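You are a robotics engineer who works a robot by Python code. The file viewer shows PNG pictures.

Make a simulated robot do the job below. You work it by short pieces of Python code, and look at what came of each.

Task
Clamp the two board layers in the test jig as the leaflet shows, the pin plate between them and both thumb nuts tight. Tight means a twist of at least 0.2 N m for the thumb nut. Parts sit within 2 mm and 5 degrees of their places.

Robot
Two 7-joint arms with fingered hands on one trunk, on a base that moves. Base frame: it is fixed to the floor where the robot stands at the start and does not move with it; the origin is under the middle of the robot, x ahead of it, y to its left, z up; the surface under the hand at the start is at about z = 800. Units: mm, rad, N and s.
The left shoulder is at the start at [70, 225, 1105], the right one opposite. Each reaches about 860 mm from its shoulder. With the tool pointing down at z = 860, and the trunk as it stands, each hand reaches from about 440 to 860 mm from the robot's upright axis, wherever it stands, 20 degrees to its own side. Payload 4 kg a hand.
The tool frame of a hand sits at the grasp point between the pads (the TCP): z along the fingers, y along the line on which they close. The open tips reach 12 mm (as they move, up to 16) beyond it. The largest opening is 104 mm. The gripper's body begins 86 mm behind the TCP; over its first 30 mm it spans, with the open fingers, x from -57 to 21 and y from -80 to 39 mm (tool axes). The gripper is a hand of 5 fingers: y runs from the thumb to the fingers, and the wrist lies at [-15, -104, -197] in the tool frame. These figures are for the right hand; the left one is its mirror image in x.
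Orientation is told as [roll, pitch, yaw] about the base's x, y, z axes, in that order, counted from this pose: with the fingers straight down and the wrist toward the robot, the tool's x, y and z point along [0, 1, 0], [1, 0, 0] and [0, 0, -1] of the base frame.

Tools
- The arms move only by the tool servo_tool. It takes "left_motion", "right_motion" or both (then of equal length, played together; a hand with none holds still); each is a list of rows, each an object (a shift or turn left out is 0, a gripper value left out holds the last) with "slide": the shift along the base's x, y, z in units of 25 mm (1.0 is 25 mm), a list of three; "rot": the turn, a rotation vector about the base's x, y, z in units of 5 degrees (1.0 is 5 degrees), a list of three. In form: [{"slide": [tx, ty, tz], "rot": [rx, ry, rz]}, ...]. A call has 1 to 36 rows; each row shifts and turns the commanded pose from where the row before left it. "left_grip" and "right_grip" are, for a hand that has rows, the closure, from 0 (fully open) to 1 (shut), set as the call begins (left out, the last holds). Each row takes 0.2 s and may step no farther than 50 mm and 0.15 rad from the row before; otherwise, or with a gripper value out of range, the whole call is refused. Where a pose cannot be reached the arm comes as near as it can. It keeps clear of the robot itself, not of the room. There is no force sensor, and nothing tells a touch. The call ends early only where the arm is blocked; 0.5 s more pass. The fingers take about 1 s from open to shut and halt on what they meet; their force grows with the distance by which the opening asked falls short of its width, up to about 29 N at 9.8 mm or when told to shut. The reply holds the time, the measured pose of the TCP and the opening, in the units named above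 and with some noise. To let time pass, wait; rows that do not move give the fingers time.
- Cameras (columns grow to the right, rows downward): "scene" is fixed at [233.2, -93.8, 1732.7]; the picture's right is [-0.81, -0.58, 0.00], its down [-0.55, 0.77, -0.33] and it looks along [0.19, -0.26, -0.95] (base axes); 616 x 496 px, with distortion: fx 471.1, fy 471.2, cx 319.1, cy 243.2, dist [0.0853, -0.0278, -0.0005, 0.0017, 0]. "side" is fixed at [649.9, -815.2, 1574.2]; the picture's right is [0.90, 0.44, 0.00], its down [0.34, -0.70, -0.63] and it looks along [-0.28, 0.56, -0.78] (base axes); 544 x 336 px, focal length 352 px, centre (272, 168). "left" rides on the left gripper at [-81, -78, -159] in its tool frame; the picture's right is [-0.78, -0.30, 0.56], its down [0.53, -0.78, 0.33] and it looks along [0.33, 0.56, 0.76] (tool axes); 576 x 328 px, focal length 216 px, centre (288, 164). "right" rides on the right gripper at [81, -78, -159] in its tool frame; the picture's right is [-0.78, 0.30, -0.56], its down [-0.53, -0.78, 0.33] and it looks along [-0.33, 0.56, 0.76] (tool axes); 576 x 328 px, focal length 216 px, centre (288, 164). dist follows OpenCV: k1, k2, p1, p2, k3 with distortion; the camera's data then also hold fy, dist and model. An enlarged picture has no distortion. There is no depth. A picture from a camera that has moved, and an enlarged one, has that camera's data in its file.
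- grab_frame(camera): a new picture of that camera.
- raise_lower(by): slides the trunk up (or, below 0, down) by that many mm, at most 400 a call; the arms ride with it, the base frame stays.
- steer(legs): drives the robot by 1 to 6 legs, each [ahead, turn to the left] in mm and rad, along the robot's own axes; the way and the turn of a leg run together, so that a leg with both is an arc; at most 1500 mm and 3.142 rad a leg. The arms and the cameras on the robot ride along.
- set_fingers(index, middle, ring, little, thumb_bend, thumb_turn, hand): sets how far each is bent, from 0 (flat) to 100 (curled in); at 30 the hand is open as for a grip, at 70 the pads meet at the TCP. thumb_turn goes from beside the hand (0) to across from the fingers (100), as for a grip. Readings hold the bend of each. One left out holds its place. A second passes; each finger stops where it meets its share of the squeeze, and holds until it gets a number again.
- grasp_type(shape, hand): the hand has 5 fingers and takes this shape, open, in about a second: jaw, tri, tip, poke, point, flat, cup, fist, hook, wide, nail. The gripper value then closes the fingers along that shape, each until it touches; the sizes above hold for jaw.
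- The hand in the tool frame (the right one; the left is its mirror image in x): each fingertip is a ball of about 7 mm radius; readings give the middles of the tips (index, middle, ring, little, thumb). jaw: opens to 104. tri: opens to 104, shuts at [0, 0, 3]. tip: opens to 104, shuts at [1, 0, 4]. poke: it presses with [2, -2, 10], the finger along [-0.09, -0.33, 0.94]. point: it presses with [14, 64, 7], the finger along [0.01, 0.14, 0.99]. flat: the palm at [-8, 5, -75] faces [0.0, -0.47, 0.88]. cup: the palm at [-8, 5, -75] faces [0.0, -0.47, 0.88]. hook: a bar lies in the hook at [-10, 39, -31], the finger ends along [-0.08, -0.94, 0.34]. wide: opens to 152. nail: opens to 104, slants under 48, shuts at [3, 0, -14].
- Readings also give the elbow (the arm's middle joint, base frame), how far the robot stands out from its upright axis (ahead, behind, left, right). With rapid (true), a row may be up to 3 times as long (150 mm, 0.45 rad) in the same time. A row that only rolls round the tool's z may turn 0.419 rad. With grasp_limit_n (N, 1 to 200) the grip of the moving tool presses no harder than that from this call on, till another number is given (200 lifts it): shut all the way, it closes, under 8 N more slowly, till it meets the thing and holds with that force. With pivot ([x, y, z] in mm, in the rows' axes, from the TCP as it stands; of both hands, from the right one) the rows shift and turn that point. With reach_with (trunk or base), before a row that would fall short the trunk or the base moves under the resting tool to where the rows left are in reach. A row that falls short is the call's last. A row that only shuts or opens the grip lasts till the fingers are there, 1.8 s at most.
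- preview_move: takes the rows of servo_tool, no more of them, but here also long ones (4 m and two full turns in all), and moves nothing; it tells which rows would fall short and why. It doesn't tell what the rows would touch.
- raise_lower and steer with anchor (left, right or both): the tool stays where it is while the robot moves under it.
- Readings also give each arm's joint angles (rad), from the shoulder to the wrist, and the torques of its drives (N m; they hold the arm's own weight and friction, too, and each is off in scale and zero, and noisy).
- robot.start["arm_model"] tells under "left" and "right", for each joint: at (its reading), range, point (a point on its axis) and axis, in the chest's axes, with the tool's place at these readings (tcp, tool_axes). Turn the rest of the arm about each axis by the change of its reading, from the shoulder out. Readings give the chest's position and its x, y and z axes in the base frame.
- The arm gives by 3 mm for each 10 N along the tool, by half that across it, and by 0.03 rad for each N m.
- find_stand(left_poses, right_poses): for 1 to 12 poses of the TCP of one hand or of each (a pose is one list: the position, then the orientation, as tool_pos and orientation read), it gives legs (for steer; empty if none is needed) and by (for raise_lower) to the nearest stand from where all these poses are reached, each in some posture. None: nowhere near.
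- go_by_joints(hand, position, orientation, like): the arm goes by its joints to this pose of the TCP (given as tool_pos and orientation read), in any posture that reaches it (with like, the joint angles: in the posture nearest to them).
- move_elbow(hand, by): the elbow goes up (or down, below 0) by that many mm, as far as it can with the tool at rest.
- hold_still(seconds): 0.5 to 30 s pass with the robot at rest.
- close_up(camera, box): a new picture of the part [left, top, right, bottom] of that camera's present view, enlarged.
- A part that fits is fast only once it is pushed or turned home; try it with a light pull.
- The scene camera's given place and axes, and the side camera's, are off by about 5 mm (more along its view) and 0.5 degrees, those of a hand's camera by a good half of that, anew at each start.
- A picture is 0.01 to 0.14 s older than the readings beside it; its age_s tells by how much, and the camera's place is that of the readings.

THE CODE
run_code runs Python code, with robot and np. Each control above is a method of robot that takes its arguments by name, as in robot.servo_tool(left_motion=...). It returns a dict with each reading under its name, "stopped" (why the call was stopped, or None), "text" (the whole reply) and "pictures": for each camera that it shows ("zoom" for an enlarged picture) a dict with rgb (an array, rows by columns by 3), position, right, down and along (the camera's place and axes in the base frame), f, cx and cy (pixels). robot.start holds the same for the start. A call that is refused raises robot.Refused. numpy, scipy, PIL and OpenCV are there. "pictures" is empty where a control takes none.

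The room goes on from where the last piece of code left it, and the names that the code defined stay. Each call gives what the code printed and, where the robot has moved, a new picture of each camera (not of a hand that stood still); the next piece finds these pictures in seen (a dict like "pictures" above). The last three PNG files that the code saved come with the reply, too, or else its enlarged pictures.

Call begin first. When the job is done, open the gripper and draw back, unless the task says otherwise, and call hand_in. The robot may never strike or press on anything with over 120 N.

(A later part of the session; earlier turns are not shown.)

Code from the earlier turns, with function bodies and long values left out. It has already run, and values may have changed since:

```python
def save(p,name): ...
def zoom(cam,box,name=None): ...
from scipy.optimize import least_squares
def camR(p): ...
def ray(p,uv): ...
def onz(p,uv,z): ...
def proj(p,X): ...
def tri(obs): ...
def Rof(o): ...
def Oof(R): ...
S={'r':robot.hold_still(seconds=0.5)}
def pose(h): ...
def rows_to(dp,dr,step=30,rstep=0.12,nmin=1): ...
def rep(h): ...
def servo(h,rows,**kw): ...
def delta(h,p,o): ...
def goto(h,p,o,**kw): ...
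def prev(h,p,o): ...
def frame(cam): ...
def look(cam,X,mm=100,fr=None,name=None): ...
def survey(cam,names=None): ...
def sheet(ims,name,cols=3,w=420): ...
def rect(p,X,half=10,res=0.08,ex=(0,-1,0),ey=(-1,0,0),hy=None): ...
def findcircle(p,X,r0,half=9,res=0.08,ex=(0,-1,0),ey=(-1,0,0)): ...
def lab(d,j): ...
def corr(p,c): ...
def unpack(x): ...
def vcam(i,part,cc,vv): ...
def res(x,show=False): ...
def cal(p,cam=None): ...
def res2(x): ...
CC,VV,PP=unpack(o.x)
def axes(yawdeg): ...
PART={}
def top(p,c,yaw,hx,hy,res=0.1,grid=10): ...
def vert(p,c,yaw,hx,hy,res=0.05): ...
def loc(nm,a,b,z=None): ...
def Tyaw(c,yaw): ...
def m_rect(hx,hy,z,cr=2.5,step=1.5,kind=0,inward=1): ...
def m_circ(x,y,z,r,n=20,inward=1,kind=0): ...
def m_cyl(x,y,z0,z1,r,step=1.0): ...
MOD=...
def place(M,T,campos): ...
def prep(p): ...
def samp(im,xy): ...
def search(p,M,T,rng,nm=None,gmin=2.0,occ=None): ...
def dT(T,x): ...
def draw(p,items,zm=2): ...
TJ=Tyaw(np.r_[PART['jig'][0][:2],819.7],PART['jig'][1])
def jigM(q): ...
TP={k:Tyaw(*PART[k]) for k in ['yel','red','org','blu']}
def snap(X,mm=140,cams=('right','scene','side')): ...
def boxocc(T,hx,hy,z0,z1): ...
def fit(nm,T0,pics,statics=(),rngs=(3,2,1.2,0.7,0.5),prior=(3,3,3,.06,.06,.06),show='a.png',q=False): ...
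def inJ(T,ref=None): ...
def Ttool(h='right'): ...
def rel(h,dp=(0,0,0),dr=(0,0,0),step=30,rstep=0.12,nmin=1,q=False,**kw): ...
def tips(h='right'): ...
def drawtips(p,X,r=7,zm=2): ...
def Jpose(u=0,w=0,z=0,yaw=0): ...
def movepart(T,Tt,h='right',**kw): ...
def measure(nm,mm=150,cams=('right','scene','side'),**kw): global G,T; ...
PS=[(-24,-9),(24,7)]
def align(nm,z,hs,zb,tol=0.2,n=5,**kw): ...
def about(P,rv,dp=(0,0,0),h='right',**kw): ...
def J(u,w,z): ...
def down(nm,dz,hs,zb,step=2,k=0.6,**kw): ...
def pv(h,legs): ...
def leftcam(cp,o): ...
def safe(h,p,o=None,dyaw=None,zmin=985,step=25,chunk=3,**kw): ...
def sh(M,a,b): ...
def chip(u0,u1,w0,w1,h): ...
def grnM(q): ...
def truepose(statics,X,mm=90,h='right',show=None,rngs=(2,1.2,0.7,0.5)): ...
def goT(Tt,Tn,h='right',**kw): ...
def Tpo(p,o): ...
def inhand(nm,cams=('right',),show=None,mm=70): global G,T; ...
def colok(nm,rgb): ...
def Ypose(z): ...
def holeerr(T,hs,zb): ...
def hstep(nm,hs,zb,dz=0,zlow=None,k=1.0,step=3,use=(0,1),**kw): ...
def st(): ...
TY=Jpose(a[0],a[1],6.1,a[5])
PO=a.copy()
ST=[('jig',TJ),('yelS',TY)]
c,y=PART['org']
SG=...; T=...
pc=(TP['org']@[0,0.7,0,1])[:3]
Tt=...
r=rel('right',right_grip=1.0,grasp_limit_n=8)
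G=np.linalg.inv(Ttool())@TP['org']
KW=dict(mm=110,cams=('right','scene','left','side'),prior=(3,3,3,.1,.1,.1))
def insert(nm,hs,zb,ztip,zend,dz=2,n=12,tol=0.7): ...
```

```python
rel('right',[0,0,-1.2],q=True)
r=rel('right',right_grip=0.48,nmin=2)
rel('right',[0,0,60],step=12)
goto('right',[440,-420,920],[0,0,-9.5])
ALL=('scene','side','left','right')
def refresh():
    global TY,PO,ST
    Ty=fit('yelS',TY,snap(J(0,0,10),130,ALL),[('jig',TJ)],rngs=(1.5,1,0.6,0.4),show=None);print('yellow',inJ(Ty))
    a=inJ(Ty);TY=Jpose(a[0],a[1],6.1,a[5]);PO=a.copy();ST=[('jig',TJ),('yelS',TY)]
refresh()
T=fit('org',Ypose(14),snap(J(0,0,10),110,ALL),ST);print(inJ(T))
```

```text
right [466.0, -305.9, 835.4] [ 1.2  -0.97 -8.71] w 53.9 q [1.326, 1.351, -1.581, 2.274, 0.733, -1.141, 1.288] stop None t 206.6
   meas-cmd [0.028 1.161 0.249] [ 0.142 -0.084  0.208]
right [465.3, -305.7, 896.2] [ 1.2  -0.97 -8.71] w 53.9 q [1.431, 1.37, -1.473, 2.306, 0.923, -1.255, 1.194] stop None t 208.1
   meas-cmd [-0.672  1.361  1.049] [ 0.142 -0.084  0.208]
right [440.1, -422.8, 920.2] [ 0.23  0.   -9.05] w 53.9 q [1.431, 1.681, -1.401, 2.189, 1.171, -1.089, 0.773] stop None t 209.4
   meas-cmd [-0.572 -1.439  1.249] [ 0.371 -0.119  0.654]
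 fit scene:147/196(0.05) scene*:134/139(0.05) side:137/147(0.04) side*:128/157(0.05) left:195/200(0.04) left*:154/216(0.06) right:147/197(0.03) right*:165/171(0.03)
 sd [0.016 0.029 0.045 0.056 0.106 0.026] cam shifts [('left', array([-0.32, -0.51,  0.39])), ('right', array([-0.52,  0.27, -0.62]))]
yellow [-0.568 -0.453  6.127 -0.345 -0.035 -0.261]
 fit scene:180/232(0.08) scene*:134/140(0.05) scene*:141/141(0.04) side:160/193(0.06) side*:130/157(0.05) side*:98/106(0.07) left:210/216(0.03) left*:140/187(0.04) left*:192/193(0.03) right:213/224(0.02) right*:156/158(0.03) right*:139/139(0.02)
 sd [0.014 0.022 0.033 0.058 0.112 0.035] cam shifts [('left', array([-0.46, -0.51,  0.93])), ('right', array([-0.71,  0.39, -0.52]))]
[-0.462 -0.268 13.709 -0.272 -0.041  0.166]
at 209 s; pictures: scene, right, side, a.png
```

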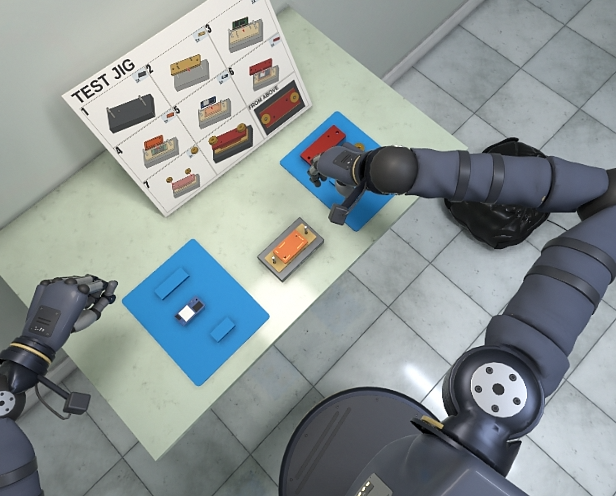

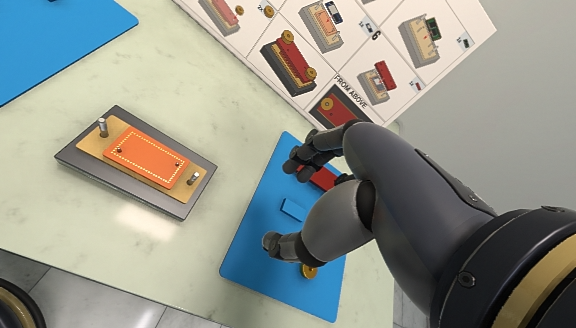

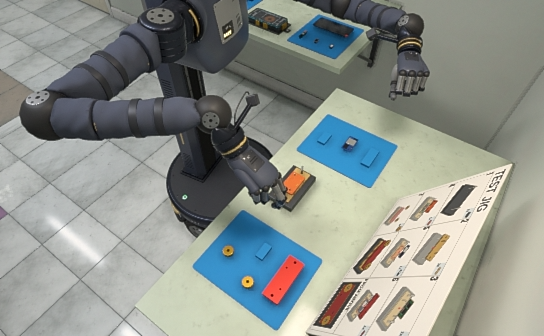

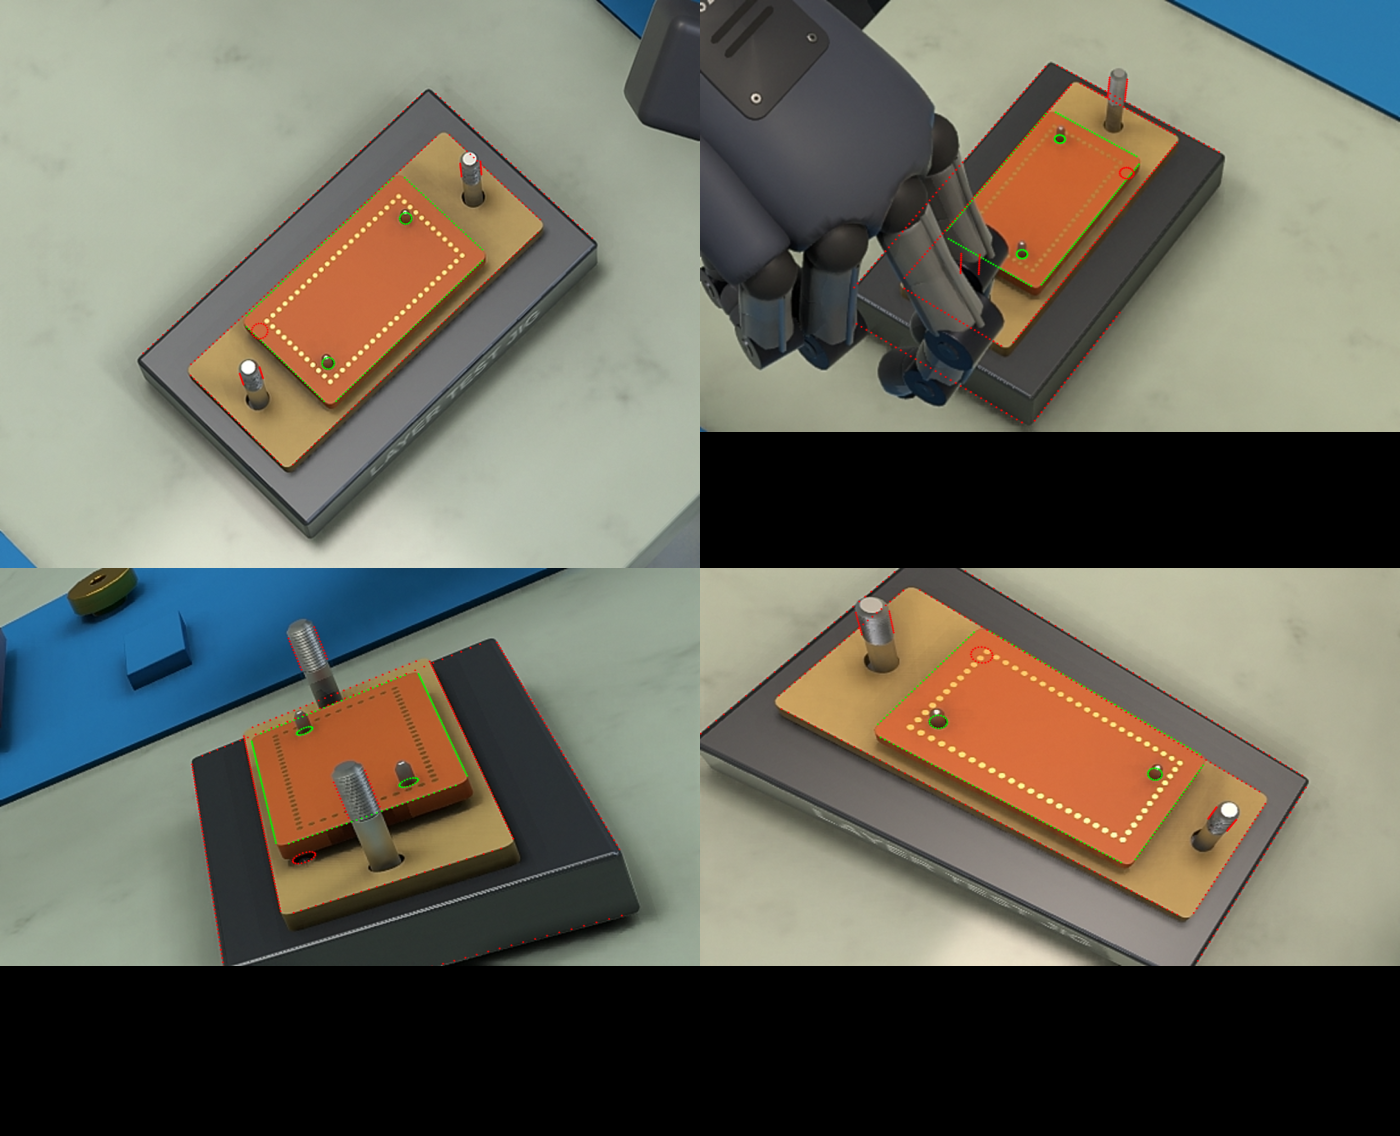

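```python
TOR=T.copy()
z=cal(look('scene',[545,-100,810],210));save(z,'b.png')
S['r']=robot.grasp_type(shape='nail',hand='right')
rel('right',right_grip=0.6,q=True,nmin=3)
safe('left',[642,45,1010],[0,-30,-68],zmin=980,chunk=2,step=15)
def bluM(h=1.0):
    return np.vstack([m_rect(29,15,0,step=1),m_circ(-24,-9,0,1.85,kind=2),m_circ(24,7,0,1.85,kind=2),chip(-19,4,-12,12,h),chip(7,26,-12,1,h),chip(-27,-21,0,12,h)])
bv=[prep(vcam(i,'blu',CC,VV)) for i in [0,3,4,5,9,13]]
TB0=TP['blu'].copy();TB0[2,3]=811.7
q=np.r_[1.0,np.zeros(6)]
for rng in [0.9,0.6,0.4]:
    obs=[search(p,bluM(q[0]),dT(TB0,q[1:]),rng,'blu') for p in bv]
    def rs(q):
        M=bluM(q[0]);return np.concatenate([((proj(p,place(M[i],dT(TB0,q[1:]),p['position'])[0])-uv)*nn).sum(1)/sc for p,(i,uv,nn,sc) in zip(bv,obs)])
    o=least_squares(rs,q,loss='cauchy',f_scale=rng/4);q=o.x;print(q,np.median(abs(o.fun)),len(o.fun))
MOD['blu']=bluM(q[0]);TB0=dT(TB0,q[1:])
c=TB0[:3,3].copy();y=PART['jig'][1]+inJ(TB0)[5];print(c,y,inJ(TB0))
if safe('right',[c[0],c[1]-2,900],[0,0,y],chunk=3):
    safe('right',[c[0],c[1]-2,825],[0,0,y],step=15)
    T=fit('blu',TB0,snap(c,80,ALL));print(inJ(T,TB0))
```

```text
left [641.3, 45.5, 1011.3] [  0.   -29.79 -68.01] w 0.2 q [1.246, 0.583, -0.953, 1.405, 1.819, -0.92, -0.62] stop None t 215.7
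  elbows [[354, 353, 998], [353, 367, 1006], [344, 383, 1014], [341, 394, 1024]]
[ 1.171  0.005  0.039 -0.078  0.001  0.011  0.   ] 0.07049247158887209 1894
[ 1.167  0.005  0.042 -0.073  0.001  0.011  0.   ] 0.0682063589006395 1901
[ 1.173  0.002  0.039 -0.072  0.001  0.011  0.   ] 0.06653840817847241 1885
[551.939 -86.379 811.628] -8.577272798947321 [-230.617   51.697   -8.072   -0.617   -0.051    0.895]
right [550.9, -86.9, 899.8] [-0.23 -0.11 -8.94] w 42.2 q [1.447, 0.555, -1.468, 1.916, 0.84, -1.592, 1.477] stop None t 221.2
  elbows [[118, -553, 1103], [189, -534, 1099], [259, -497, 1088], [317, -441, 1084], [360, -381, 1078]]
right [551.8, -86.9, 824.3] [-0.17  0.17 -8.42] w 42.2 q [1.311, 0.553, -1.538, 1.876, 0.686, -1.487, 1.508] stop None t 223.3
  elbows [[357, -384, 1058], [348, -382, 1040]]
 fit scene:10/32(0.36) side:86/150(0.10) left:247/265(0.04) right:241/309(0.06)
 sd [0.045 0.103 0.137 0.138 0.187 0.092] cam shifts [('left', array([ 0.51,  0.51, -0.38])), ('right', array([-1.14, -0.67, -0.94]))]
[-0.375  0.013 -0.157  0.229  0.273  0.002]
at 223 s; pictures: scene, right, left, side, b.png, a.png
```

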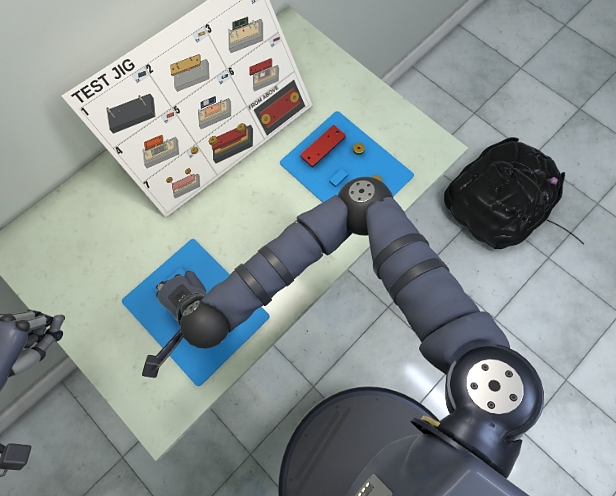

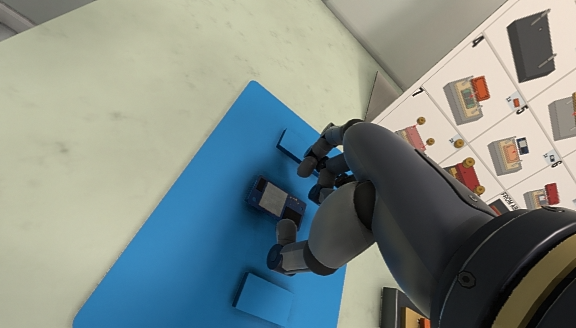

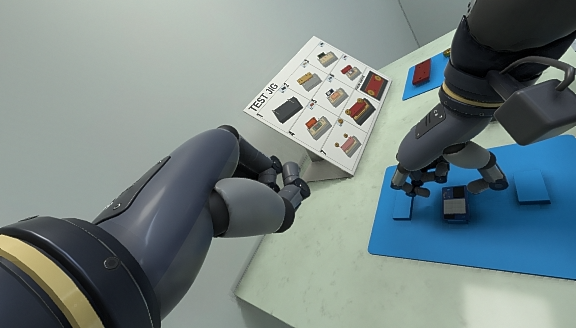

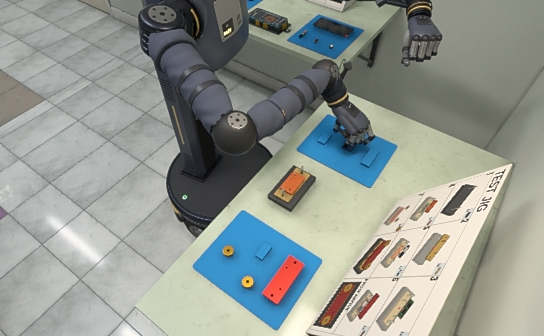

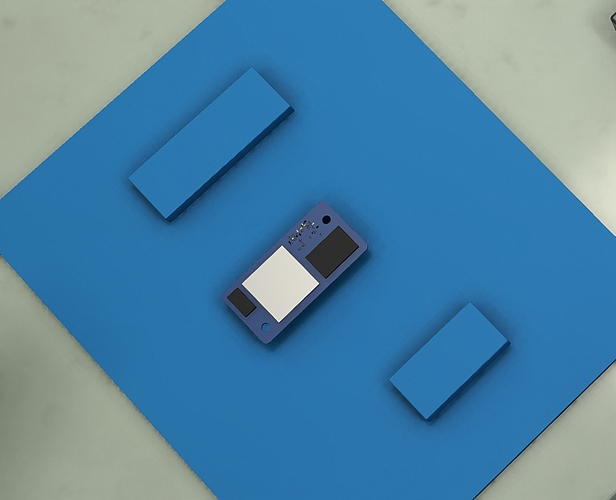

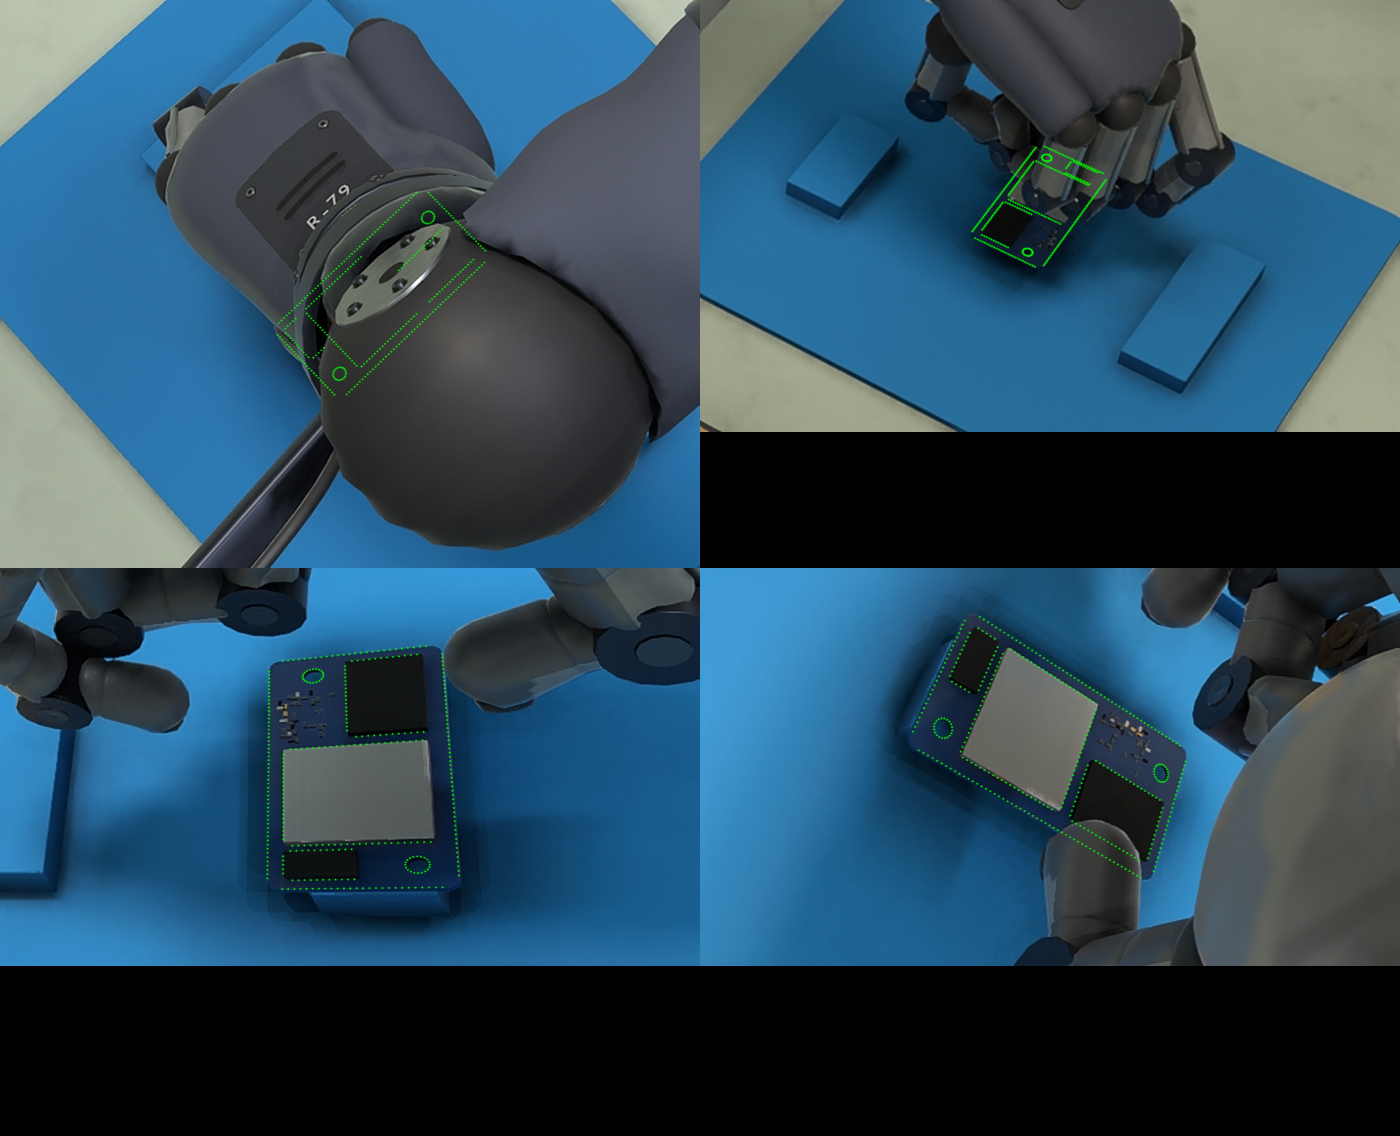

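```python
def bluM(h):
    return np.vstack([m_rect(29,15,0,step=1),m_circ(-24,-9,0,1.85,kind=2),m_circ(24,7,0,1.85,kind=2),sh(m_rect(11.5,12,h[0],cr=0.8,step=1,kind=2),-7.5,0),chip(7,26,-12,1,h[1]),chip(-27,-21,0,12,h[2])])
bv2=bv+[p for p in S['pics'] if p['cam'] in('left','right')]
q=np.r_[1.4,1,1,np.zeros(6)]
for rng in [0.9,0.6,0.4]:
    obs=[search(p,bluM(q),dT(TB0,q[3:]),rng,'blu') for p in bv]
    def rs(q):
        M=bluM(q);return np.concatenate([((proj(p,place(M[i],dT(TB0,q[3:]),p['position'])[0])-uv)*nn).sum(1)/sc for p,(i,uv,nn,sc) in zip(bv,obs)])
    o=least_squares(rs,q,loss='cauchy',f_scale=rng/4);q=o.x;print(q,np.median(abs(o.fun)),len(o.fun))
MOD['blu']=bluM(q);TB0=dT(TB0,q[3:]);c=TB0[:3,3].copy();print(c,inJ(TB0))
SG=[('blu',TB0)]
pc=(TB0@[2.3,1.0,0,1])[:3]
Tt=truepose(SG,c,70)
for z in [812,806,803.2]:
    goT(Tt,Tpo([pc[0],pc[1],z],[0,0,y]),step=4,q=True,nmin=2);Tt=truepose(SG,c,70)
print(pc,S['r']['right_fingertips'])
sheet(snap(c,90,('left','right','side')),'a.png',cols=2,w=700)
```

```text
[ 1.307  1.215  1.43   0.012  0.008 -0.058  0.     0.002  0.   ] 0.07261241254340814 2057
[ 1.307  1.207  1.401  0.013  0.008 -0.053 -0.     0.003 -0.   ] 0.07123908558151887 2058
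[ 1.325  1.204  1.377  0.012  0.007 -0.053 -0.001  0.003 -0.   ] 0.07039568177266302 2061
[551.951 -86.373 811.575] [-230.625   51.708   -8.125   -0.789   -0.107    0.883]
  true [550.313 -88.079 823.338] [-0.27   0.329 -8.409] read [551.8 -86.9 824.3]
  true [552.818 -86.612 815.917] [ 0.227 -0.243 -8.344] read [554.1 -86.8 815.6]
  true [552.538 -89.503 804.507] [ 0.191 -0.222 -8.766] read [553.9 -89.6 805.5]
  true [553.422 -89.984 803.311] [-0.211  0.177 -8.829] read [554.  -90.  803.5]
[552.596 -88.796 811.566] [[1.1, 28.5, -13.8], [-8.8, -3.7, -46.8], [-25.0, -6.7, -54.9], [-35.6, -8.5, -61.5], [1.6, -28.0, -15.2]]
at 226 s; pictures: scene, right, side, a.png
```

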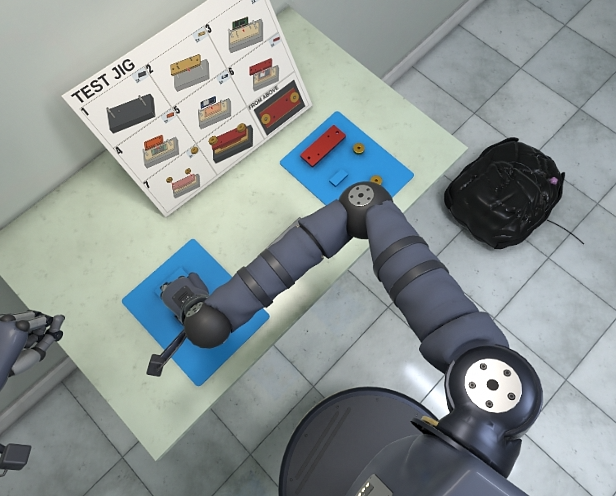

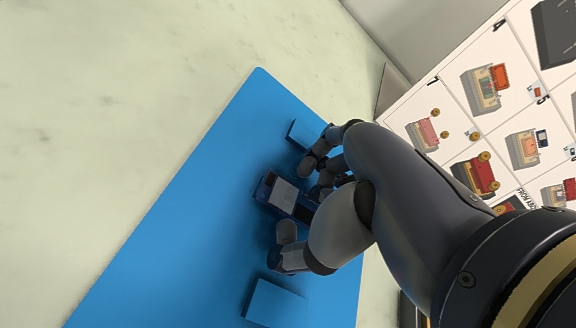

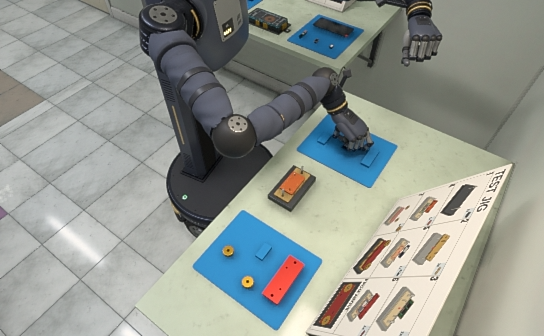

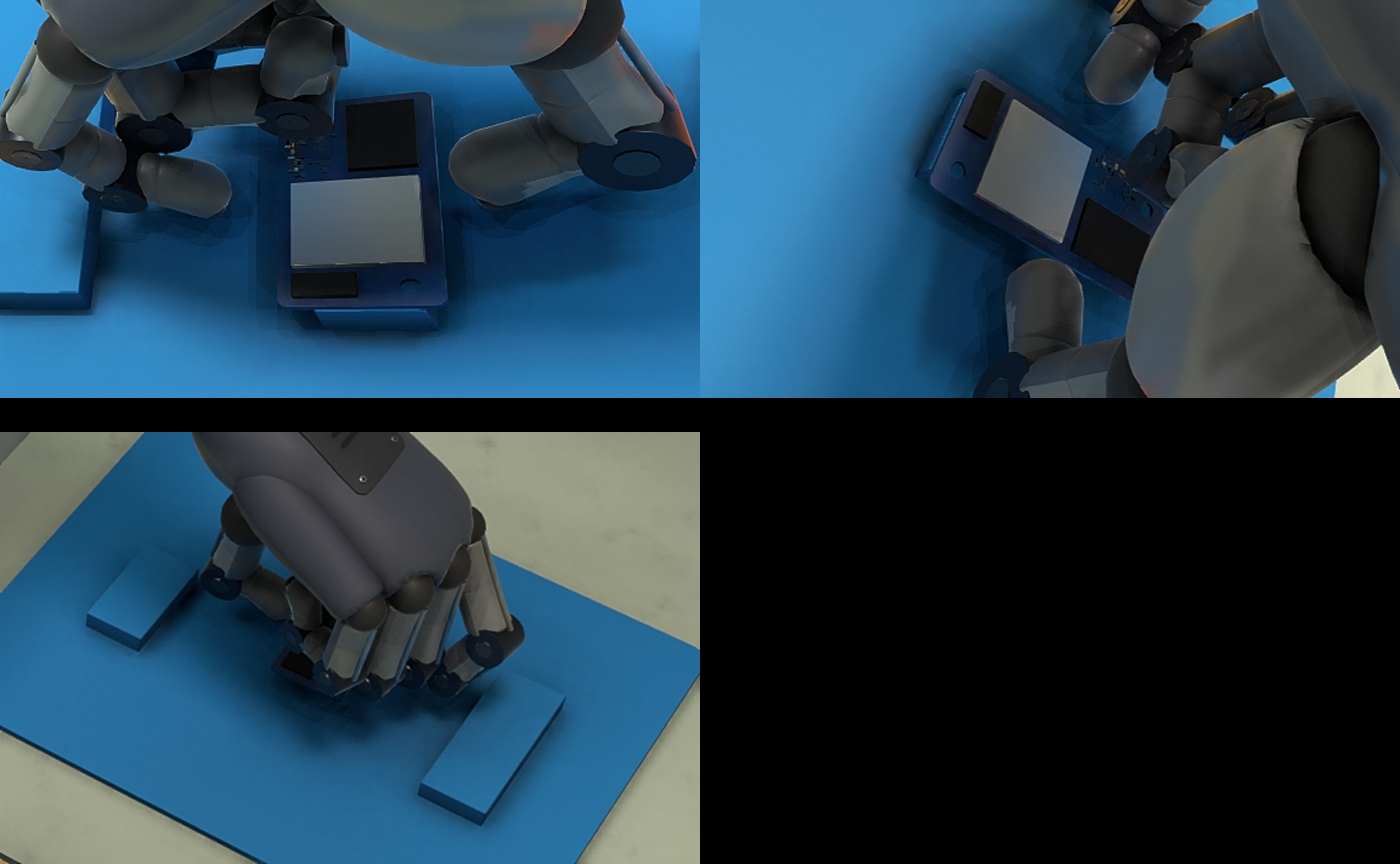

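```python
r=rel('right',right_grip=1.0,grasp_limit_n=5);print(r['right_fingertips'])
pics=snap(c,70,('left','right','side'))
T=fit('blu',TB0,pics,prior=(3,3,3,.1,.1,.1));print(inJ(T,TB0))
sheet(pics[:2],'b.png',cols=2,w=700)
```

```text
right [554.7, -88.1, 804.3] [-0.11  0.11 -8.88] w 23.7 q [1.272, 0.55, -1.553, 1.848, 0.642, -1.456, 1.518] stop None t 227.3
   meas-cmd [-0.671  2.814  2.711] [ 0.104 -0.209  0.089]
[[2.9, 18.4, -12.2], [-8.6, -4.0, -51.6], [-24.5, -7.1, -58.6], [-36.7, -7.8, -65.3], [2.1, -21.7, -15.3]]
 fit left:235/253(0.04) right:237/261(0.04) side:37/105(0.38)
 sd [0.095 0.463 0.483 0.15  0.215 0.096] cam shifts [('left', array([ 0.36,  0.07, -0.05])), ('right', array([-1.48, -0.39, -0.23]))]
[ 0.558  0.198 -0.119  0.575 -0.007  0.097]
at 227 s; pictures: scene, right, side, a.png, b.png
```

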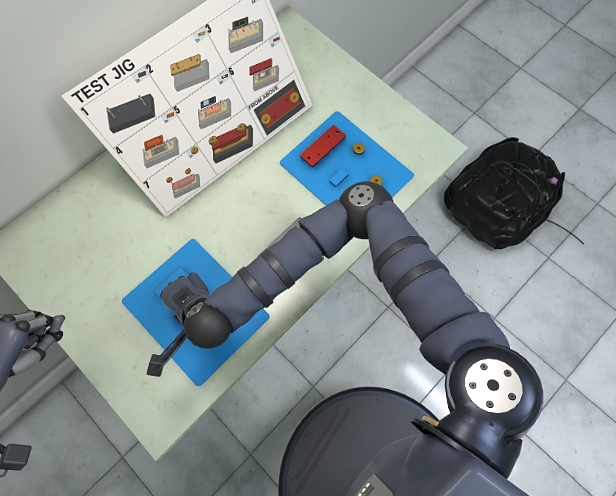

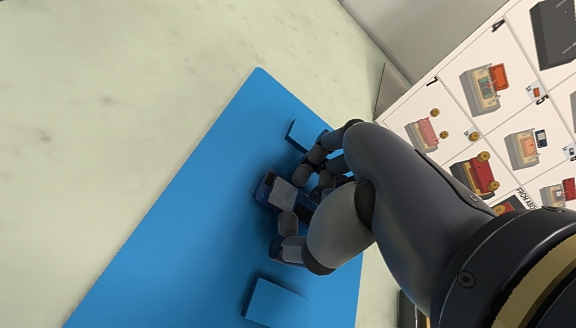

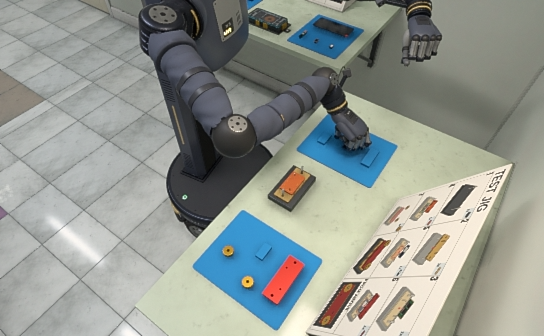

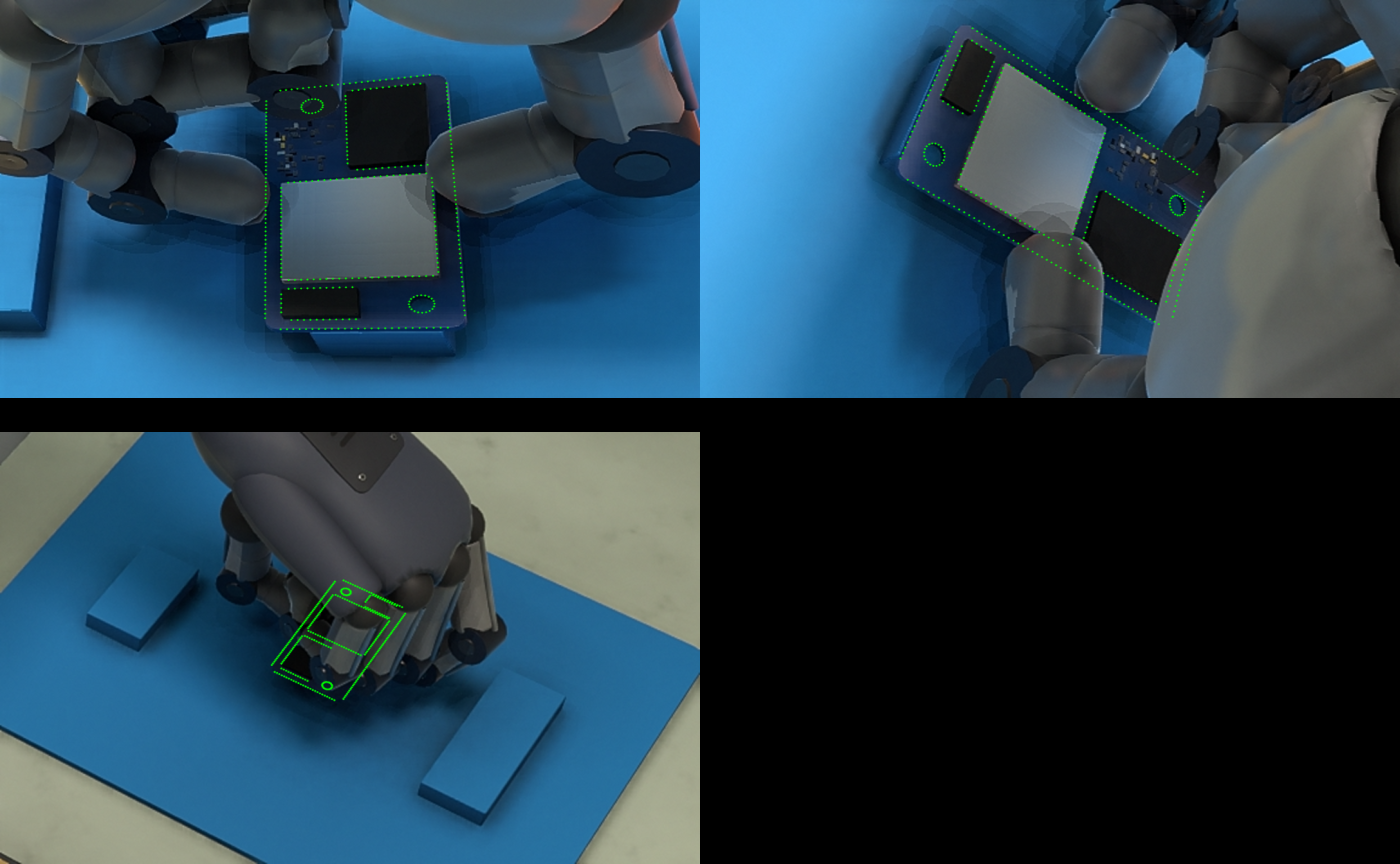

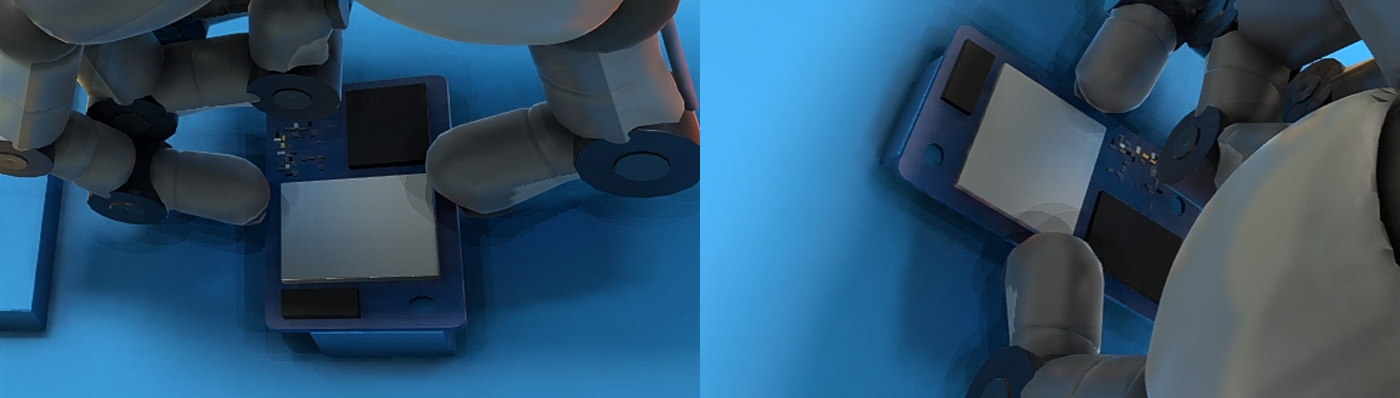

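```python
G=np.linalg.inv(Ttool())@T
rel('right',[0,0,8],step=4,q=True)
inhand('blu',('right','left','side'),show='a.png')
S['r']=robot.hold_still(seconds=2)
inhand('blu',('right','left','side'),show='a.png');print(T[:3,3])
```

```text
G [ 2.332 -2.368 -6.312] [ 0.646 -3.351  0.701] w 23.3 [2.9, 18.4, -12.2] [1.7, -21.9, -14.7]
  G [ 2.4   -2.321 -6.253] [ 0.737 -3.369  0.632] w 23.3 [2.9, 18.4, -12.2] [1.7, -21.9, -14.7]
[552.993 -85.754 818.65 ]
at 230 s; pictures: scene, right, side, a.png
```

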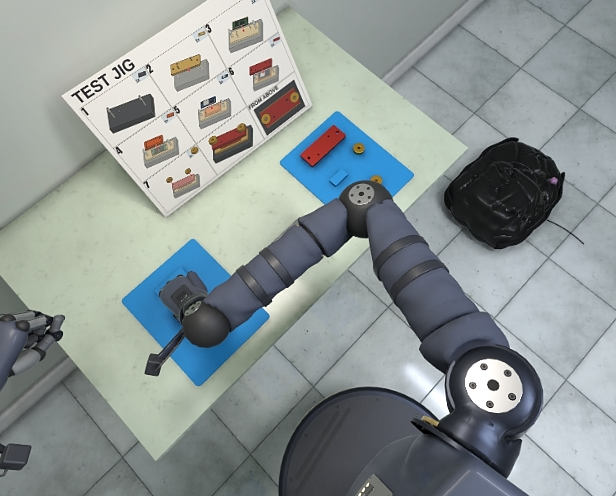

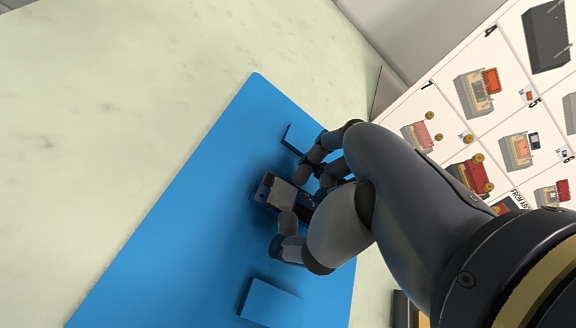

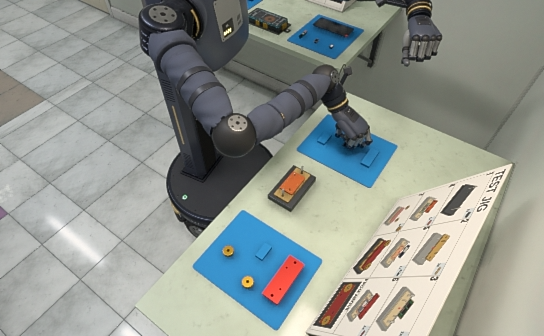

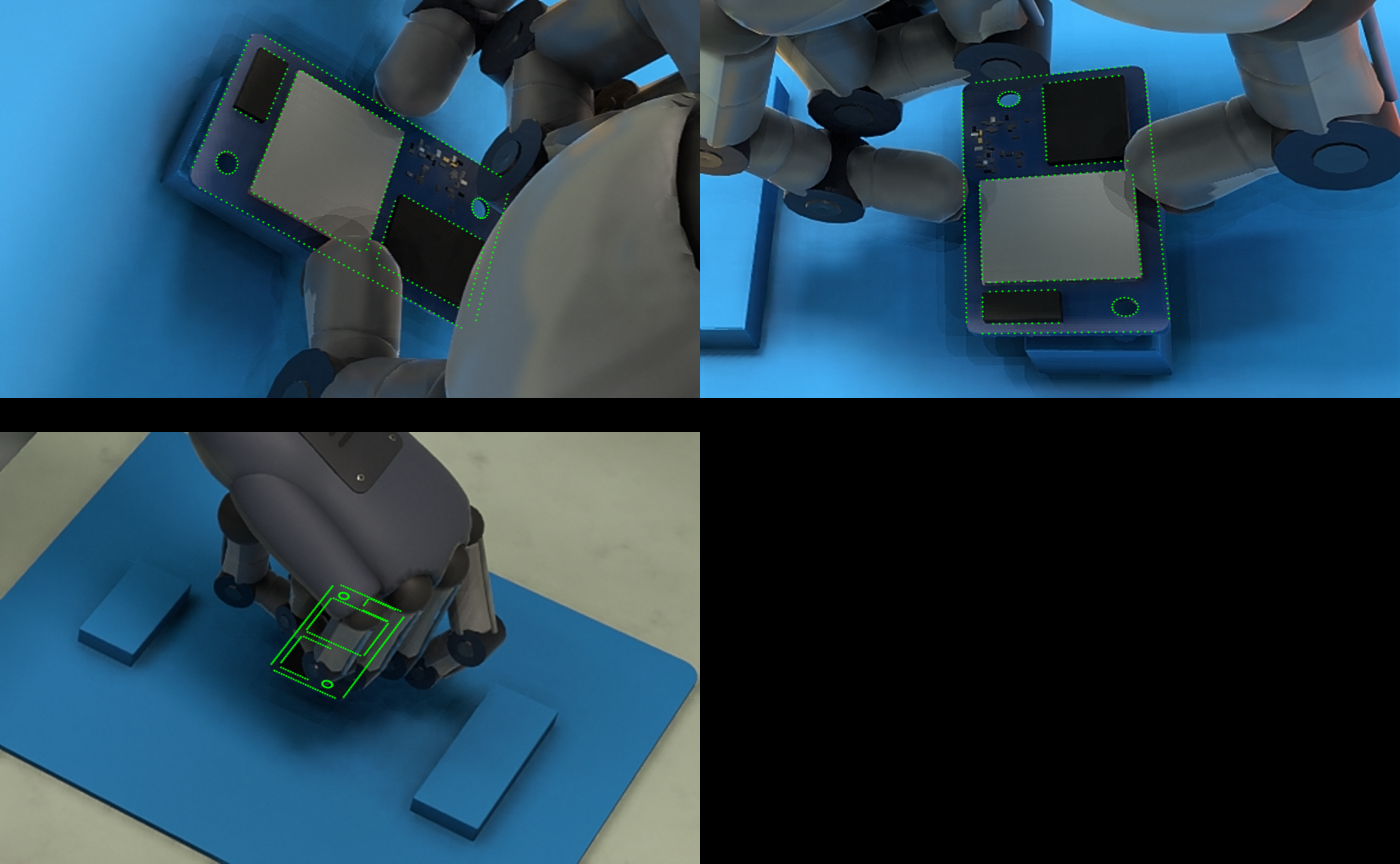

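```python
rel('right',[0,0,58],step=10,q=True);inhand('blu')
movepart(Ttool()@G,Ypose(56),step=15);print(S['r']['right_elbow']);inhand('blu')
MOD['orgS']=m_rect(33,19,0,step=1.5)
_c3=colok
def colok(nm,rgb): return _c3('org' if nm=='orgS' else nm,rgb)
ST=[('jig',TJ),('yelS',TY),('orgS',TOR)]
MOD['yelS']=m_rect(54,22,0)
rel('right',[0,0,-20],step=7,q=True)
KW=dict(mm=110,cams=('right','scene','left'),prior=(3,3,3,.1,.1,.1))
measure('blu',**KW);print(holeerr(T,PS,-1.2).ravel())
```

```text
G [ 3.103 -1.319 -7.149] [ 0.2   -5.301  0.555] w 23.3 [2.9, 18.4, -12.2] [1.7, -21.9, -14.7]
right [463.6, -306.9, 869.0] [ 5.61  0.23 -9.97] w 23.3 q [1.192, 1.4, -1.344, 2.271, 0.871, -1.133, 1.222] stop None t 235.5
   meas-cmd [-2.246  2.643  3.222] [ 0.353 -0.261  0.378]
[141.2, -548.8, 1089.3]
  G [ 2.147 -0.506 -7.557] [ 0.041 -6.321  0.718] w 23.3 [2.9, 18.4, -12.2] [1.7, -21.9, -14.7]
 fit right:190/264(0.06) right*:42/43(0.05) right*:75/77(0.03) right*:50/56(0.02) scene:158/201(0.08) scene*:57/79(0.03) scene*:36/52(0.12) scene*:29/38(0.12) left:220/303(0.08) left*:77/104(0.08) left*:130/135(0.03) left*:69/82(0.03)
 sd [0.028 0.038 0.062 0.093 0.17  0.063] cam shifts [('left', array([ 0.5 , -0.61,  0.1 ])), ('right', array([ 0.58,  0.15, -0.48]))]
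 in jig [-0.103  1.043 34.688 -2.087 -2.74  -1.15 ]
[ 0.398  1.812 32.657  0.599  1.097 34.394]
at 237 s; pictures: scene, right, side, a.png
```

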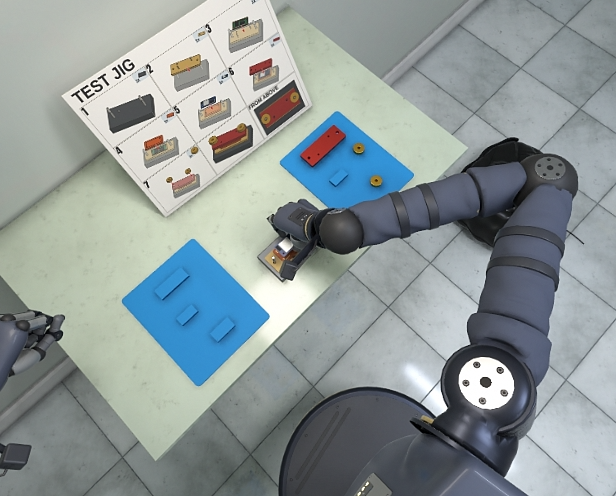

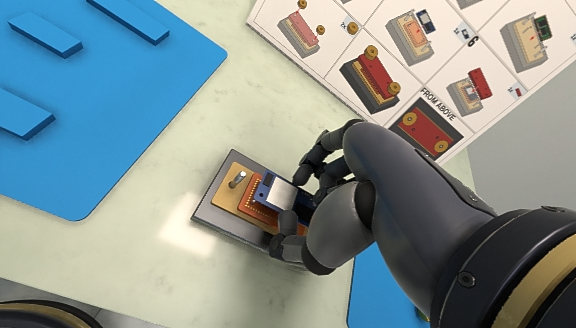

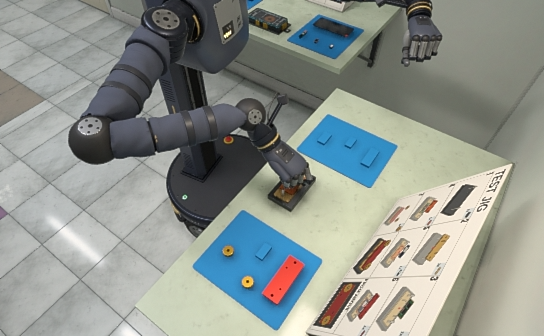

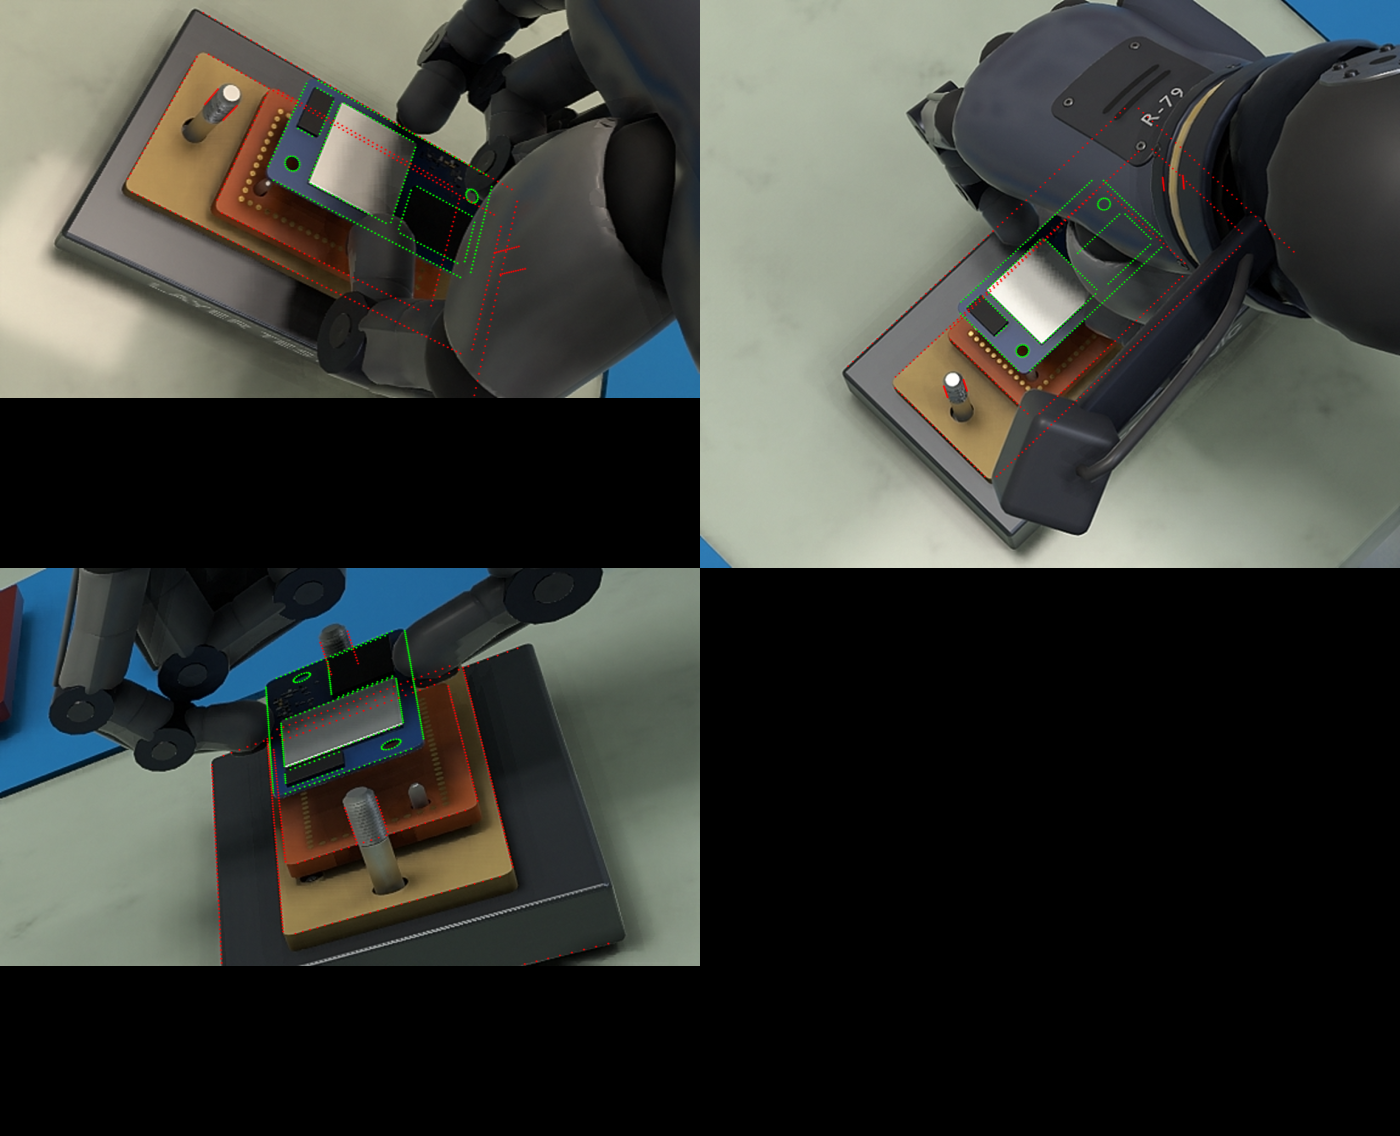

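```python
hstep('blu',PS,-1.2,zlow=26.5,**KW)
hstep('blu',PS,-1.2,zlow=23.5,k=0.7,**KW)
print(insert('blu',PS,-1.2,21.1,16.5,n=9))
```

```text
in jig [-0.121 -0.349 28.981 -2.17  -3.017 -0.669]
   holes [ 0.47   0.215 26.853  0.532 -0.092 28.789] w 22.6 tcp z 22.1
 in jig [-1.095 -0.825 25.339 -1.682 -3.207 -0.966]
   holes [-0.537 -0.13  23.053 -0.406 -0.689 25.287] w 22.9 tcp z 17.7
 in jig [-0.913 -0.624 25.046 -1.629 -3.203 -0.993]
   holes [-0.36   0.085 22.753 -0.222 -0.498 24.999] w 22.9 tcp z 17.5
 in jig [-0.601  0.119 24.228 -1.769 -3.259 -0.645]
   holes [ 0.004  0.679 21.937  0.046  0.391 24.185] w 22.9 tcp z 16.9
 in jig [ 0.388  0.494 22.163 -1.767 -2.838  1.111]
   holes [ 1.257  0.329 20.065  0.813  1.502 21.926] w 23.4 tcp z 15.5
 in jig [ 0.184 -0.613 19.91  -1.827  0.363  1.328]
   holes [ 1.005 -0.849 19.158  0.541  0.462 18.328] w 23.7 tcp z 11.8
 in jig [ 0.406 -0.376 17.524 -1.795 -0.914  0.826]
   holes [ 1.169 -0.412 16.23   0.855  0.5   16.482] w 23.7 tcp z 10.3
True
at 242 s; pictures: scene, right, side, a.png
```

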